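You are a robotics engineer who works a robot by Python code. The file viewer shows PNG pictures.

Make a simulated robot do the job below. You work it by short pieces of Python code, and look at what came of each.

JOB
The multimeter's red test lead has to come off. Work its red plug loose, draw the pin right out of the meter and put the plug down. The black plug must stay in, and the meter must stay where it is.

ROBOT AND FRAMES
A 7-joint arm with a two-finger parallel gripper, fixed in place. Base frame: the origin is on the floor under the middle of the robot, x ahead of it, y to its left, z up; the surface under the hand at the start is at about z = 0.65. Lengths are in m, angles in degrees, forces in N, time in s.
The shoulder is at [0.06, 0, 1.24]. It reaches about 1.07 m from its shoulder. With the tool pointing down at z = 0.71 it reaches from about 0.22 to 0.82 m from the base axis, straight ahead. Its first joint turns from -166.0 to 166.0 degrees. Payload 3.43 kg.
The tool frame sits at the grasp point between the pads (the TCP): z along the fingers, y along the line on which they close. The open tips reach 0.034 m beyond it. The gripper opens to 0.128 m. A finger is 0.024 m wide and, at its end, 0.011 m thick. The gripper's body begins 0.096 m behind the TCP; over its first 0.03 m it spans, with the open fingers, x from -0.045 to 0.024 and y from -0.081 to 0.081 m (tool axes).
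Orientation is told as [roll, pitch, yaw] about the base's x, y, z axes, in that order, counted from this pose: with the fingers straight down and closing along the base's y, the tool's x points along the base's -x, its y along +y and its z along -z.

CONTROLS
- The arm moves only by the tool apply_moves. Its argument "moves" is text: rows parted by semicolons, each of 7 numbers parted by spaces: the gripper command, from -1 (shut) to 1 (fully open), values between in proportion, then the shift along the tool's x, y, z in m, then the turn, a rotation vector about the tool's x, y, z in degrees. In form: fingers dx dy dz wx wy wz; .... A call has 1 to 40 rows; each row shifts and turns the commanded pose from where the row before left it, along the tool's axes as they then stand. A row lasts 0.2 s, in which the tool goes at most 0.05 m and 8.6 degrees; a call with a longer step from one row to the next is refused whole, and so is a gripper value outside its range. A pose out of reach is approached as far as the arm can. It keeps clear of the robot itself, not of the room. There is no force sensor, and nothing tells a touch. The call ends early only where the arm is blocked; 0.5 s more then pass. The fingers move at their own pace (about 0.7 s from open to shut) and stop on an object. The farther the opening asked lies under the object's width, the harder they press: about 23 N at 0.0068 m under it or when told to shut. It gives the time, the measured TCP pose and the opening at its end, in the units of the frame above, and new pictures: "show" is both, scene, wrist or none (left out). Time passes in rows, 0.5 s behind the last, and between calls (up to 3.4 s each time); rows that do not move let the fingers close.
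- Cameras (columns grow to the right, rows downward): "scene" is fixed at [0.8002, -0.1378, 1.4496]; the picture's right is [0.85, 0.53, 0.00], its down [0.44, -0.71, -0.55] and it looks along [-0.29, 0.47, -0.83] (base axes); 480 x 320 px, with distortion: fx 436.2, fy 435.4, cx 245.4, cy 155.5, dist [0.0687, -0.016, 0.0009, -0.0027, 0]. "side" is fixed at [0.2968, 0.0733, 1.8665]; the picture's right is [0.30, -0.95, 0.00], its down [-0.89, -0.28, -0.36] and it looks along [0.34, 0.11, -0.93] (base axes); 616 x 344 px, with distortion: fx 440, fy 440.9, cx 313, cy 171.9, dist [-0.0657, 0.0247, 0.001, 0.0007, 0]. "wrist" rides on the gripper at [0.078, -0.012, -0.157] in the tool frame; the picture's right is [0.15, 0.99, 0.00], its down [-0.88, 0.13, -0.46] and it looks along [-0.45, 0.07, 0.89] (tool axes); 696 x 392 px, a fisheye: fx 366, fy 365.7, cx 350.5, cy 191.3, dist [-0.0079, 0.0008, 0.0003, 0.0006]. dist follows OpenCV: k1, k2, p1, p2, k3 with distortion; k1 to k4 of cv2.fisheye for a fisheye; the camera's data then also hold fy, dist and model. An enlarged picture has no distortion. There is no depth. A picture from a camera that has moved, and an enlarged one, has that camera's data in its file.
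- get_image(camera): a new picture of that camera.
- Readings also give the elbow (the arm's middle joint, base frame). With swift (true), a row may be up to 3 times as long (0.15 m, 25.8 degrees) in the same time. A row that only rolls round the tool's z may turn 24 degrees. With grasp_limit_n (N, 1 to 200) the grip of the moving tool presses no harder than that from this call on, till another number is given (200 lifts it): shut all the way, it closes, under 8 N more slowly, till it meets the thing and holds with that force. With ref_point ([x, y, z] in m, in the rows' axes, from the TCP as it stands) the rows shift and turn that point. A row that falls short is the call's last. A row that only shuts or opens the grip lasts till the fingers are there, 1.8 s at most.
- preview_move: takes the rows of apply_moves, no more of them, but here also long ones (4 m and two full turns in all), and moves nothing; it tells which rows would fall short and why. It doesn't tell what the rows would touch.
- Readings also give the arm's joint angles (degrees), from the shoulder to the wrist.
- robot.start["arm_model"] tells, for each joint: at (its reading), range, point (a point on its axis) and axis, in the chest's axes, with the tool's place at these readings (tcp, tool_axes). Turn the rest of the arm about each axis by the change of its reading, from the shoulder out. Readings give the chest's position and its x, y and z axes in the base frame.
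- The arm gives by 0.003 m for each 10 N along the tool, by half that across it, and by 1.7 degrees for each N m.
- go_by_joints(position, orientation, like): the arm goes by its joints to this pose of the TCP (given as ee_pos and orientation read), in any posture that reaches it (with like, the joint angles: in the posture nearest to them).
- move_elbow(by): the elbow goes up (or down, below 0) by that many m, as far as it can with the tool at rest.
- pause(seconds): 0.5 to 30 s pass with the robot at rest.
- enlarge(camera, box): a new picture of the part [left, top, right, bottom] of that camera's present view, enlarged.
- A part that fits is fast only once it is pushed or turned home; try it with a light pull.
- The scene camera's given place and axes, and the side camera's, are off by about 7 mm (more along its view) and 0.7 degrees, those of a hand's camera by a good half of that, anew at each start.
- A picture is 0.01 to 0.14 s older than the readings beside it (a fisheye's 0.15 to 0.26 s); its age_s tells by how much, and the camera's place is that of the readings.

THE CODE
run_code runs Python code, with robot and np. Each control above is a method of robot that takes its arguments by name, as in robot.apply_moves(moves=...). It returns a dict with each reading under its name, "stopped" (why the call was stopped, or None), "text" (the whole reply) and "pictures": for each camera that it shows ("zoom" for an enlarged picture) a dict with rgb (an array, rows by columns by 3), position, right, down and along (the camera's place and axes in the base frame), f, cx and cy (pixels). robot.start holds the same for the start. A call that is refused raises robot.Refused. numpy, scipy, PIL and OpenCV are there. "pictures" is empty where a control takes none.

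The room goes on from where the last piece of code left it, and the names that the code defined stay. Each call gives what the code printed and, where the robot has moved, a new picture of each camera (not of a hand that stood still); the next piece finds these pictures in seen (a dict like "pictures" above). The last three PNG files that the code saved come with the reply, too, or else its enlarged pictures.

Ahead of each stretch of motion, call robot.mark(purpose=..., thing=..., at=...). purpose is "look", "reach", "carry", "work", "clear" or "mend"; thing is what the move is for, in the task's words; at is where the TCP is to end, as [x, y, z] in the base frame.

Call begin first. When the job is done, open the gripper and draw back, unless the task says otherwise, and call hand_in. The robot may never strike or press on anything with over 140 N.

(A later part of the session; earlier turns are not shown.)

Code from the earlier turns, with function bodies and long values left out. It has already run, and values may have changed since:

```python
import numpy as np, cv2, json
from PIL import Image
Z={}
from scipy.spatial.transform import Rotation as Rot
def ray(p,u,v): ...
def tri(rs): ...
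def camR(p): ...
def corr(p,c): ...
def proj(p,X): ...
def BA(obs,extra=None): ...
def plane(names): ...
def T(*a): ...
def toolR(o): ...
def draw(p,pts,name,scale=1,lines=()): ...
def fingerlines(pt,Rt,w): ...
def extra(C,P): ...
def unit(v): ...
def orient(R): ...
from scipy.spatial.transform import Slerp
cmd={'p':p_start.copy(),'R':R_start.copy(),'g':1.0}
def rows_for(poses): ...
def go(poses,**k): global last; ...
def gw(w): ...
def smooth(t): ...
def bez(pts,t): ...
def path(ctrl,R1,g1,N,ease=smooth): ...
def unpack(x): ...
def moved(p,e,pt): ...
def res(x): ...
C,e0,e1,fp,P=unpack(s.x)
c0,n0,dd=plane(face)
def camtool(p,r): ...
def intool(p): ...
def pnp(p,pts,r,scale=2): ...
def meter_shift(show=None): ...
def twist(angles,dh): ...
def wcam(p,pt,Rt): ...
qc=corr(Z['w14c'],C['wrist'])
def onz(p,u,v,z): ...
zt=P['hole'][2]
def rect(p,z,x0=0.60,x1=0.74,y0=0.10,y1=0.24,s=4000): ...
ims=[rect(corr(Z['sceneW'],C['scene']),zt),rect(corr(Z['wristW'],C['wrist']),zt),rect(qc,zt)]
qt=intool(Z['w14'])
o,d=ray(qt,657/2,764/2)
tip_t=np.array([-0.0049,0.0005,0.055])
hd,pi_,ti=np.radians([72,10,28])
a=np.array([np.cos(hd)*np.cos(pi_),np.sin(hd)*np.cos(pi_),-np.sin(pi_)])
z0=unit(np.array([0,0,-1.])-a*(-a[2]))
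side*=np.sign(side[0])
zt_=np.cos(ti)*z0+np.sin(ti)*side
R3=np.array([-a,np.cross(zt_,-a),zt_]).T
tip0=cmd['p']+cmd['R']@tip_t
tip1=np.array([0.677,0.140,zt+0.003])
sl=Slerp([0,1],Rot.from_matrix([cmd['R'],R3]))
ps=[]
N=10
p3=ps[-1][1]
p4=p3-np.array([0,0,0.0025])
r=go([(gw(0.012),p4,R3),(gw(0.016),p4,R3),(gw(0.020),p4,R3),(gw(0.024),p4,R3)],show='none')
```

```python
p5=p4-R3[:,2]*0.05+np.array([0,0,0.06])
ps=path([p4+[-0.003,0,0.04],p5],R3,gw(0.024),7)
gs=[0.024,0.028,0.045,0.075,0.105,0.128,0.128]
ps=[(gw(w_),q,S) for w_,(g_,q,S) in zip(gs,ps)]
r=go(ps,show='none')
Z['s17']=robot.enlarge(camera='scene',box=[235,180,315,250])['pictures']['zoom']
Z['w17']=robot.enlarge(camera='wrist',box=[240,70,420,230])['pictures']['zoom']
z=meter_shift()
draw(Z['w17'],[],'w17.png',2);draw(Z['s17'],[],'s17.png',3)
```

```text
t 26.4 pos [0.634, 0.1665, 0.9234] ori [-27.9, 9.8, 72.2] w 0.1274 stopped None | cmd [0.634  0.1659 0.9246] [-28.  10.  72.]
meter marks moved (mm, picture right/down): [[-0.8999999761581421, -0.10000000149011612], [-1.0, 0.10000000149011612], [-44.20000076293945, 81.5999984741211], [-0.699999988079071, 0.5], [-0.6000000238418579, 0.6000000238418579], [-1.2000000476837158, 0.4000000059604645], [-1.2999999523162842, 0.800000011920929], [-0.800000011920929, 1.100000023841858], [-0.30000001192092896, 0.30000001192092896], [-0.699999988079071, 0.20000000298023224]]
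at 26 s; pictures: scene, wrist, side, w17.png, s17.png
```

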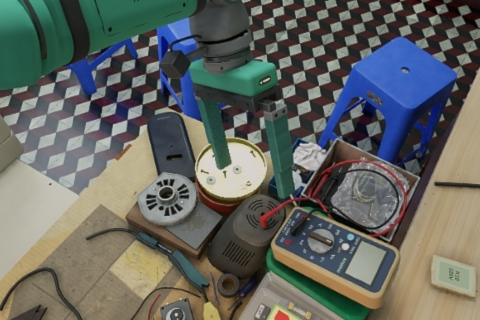

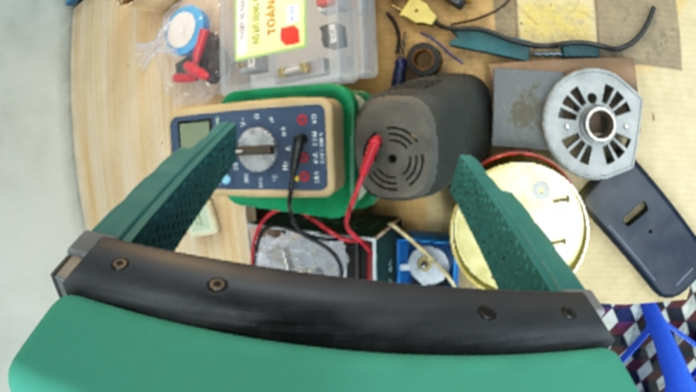

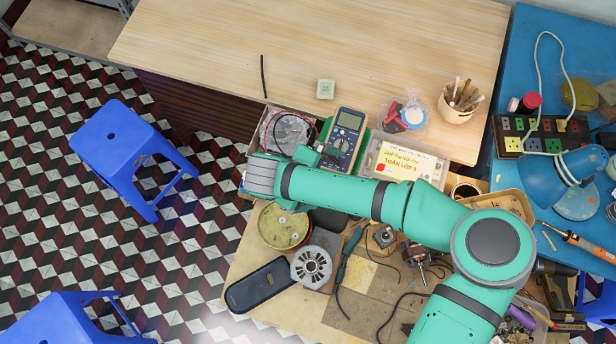

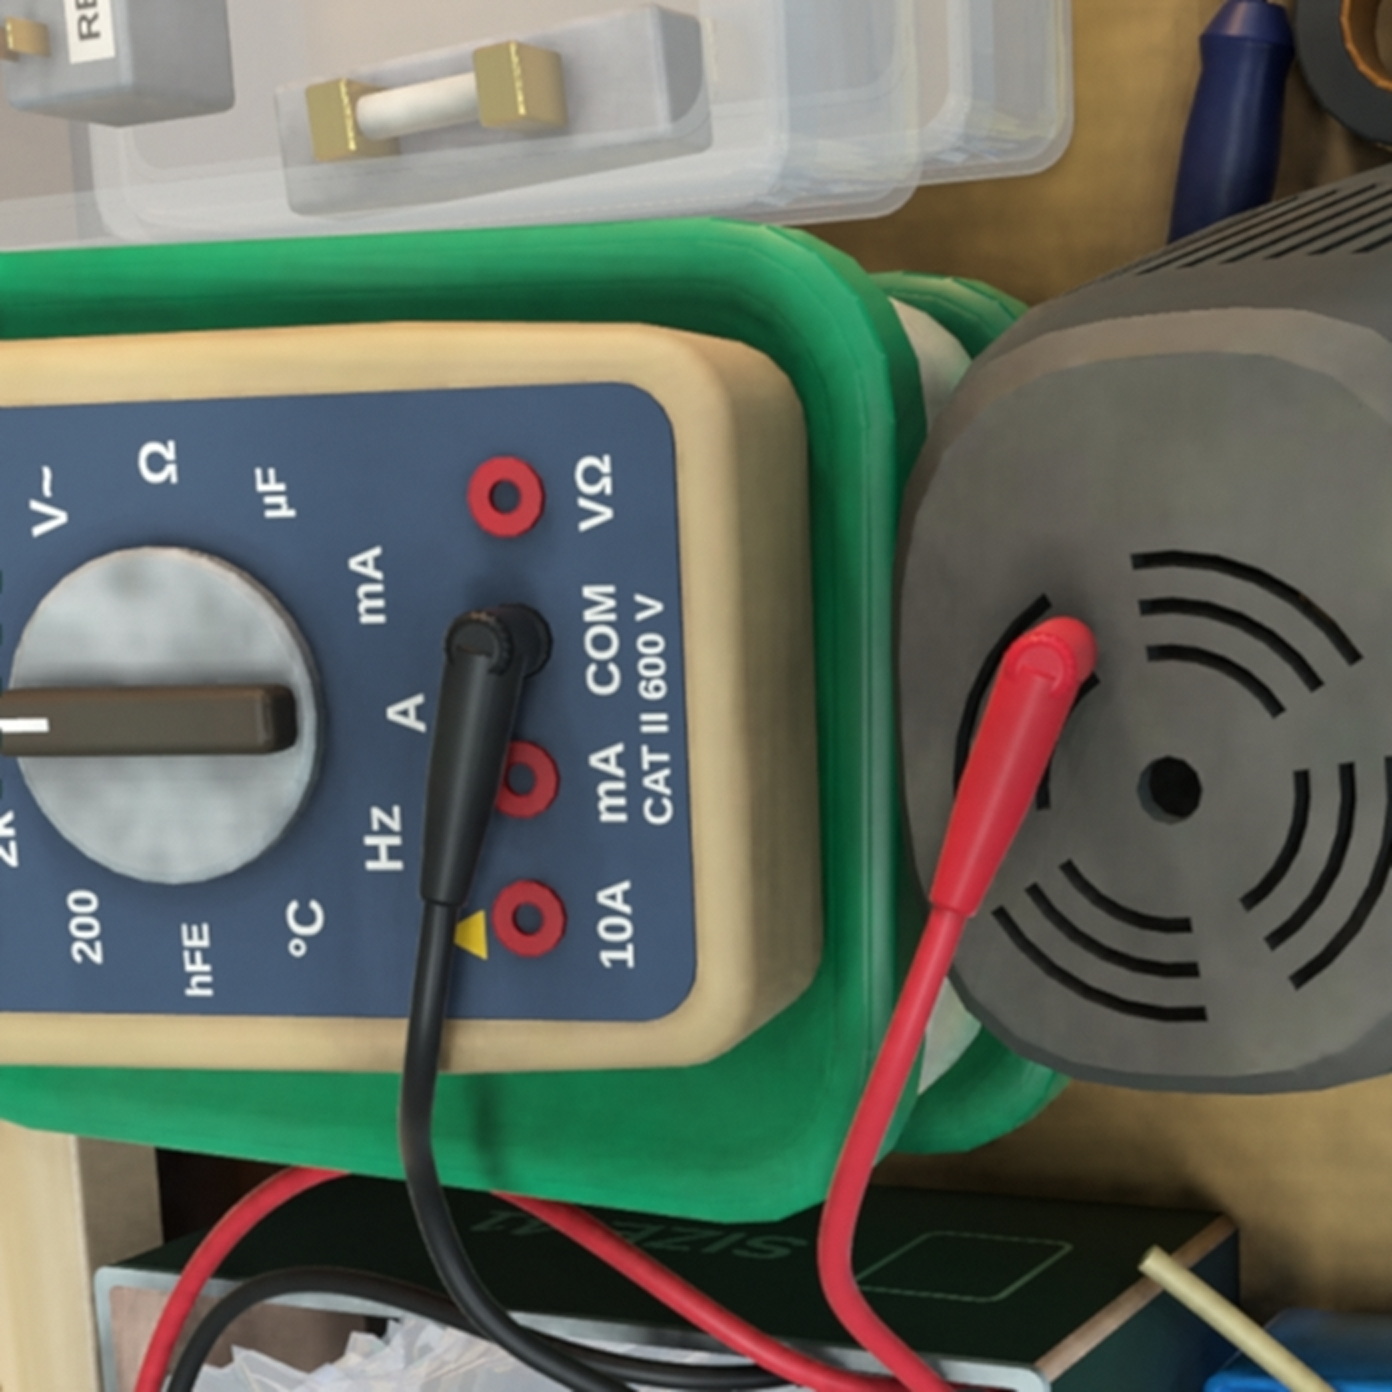

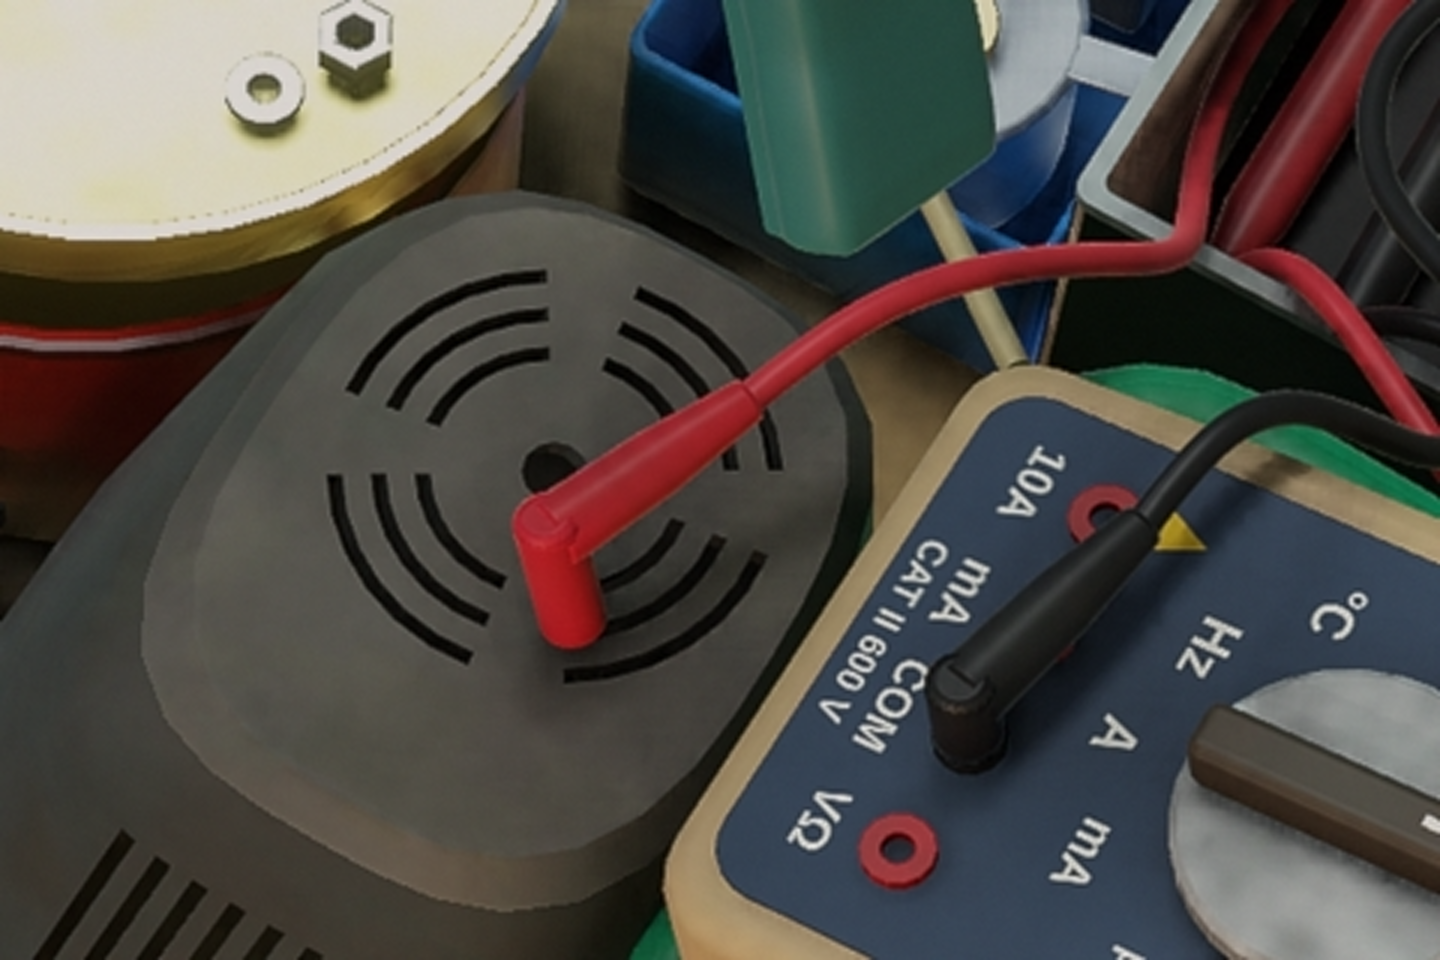

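```python
z=robot.enlarge(camera='scene',box=[235,180,315,250])['pictures']['zoom']
def redc(p):
    a=p['rgb'].astype(int)[120:225,165:240];m=(a[...,0]>a[...,1]+60)&(a[...,0]>a[...,2]+50)
    return np.argwhere(m).mean(0).round(2),m.sum()
print(redc(Z['s17']),redc(z))
qw=corr(Z['w17'],C['wrist']);qs=corr(Z['s17'],C['scene'])
def tr(a_,b_): return tri([ray(qw,a_[0]/2,a_[1]/2),ray(qs,(b_[0]-1)/3,(b_[1]-1)/3)])[0]
ring=tr((505,497),(898,849));bt=tr((479,647),(958,682));rt=tr((1037,664),(541,520))
print('black top above face',(bt-ring)@n0+0.0013,'red head',rt.round(4),'to its socket',np.linalg.norm(rt-ring))
```

```text
(array([51.3 , 36.11]), np.int64(2349)) (array([51.35, 36.05]), np.int64(2350))
black top above face 0.013002186385042174 red head [0.6689 0.1517 0.7933] to its socket 0.06602082600591773
at 26 s; pictures: 089_zoom.png
```

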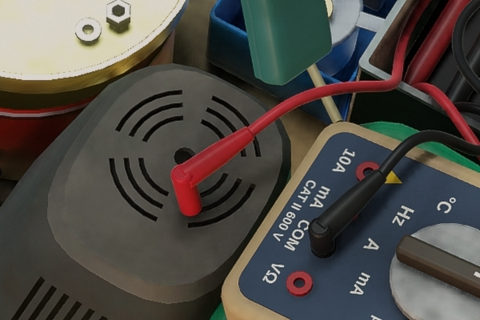

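Request:
hand_in()

```text
Handed in.
```

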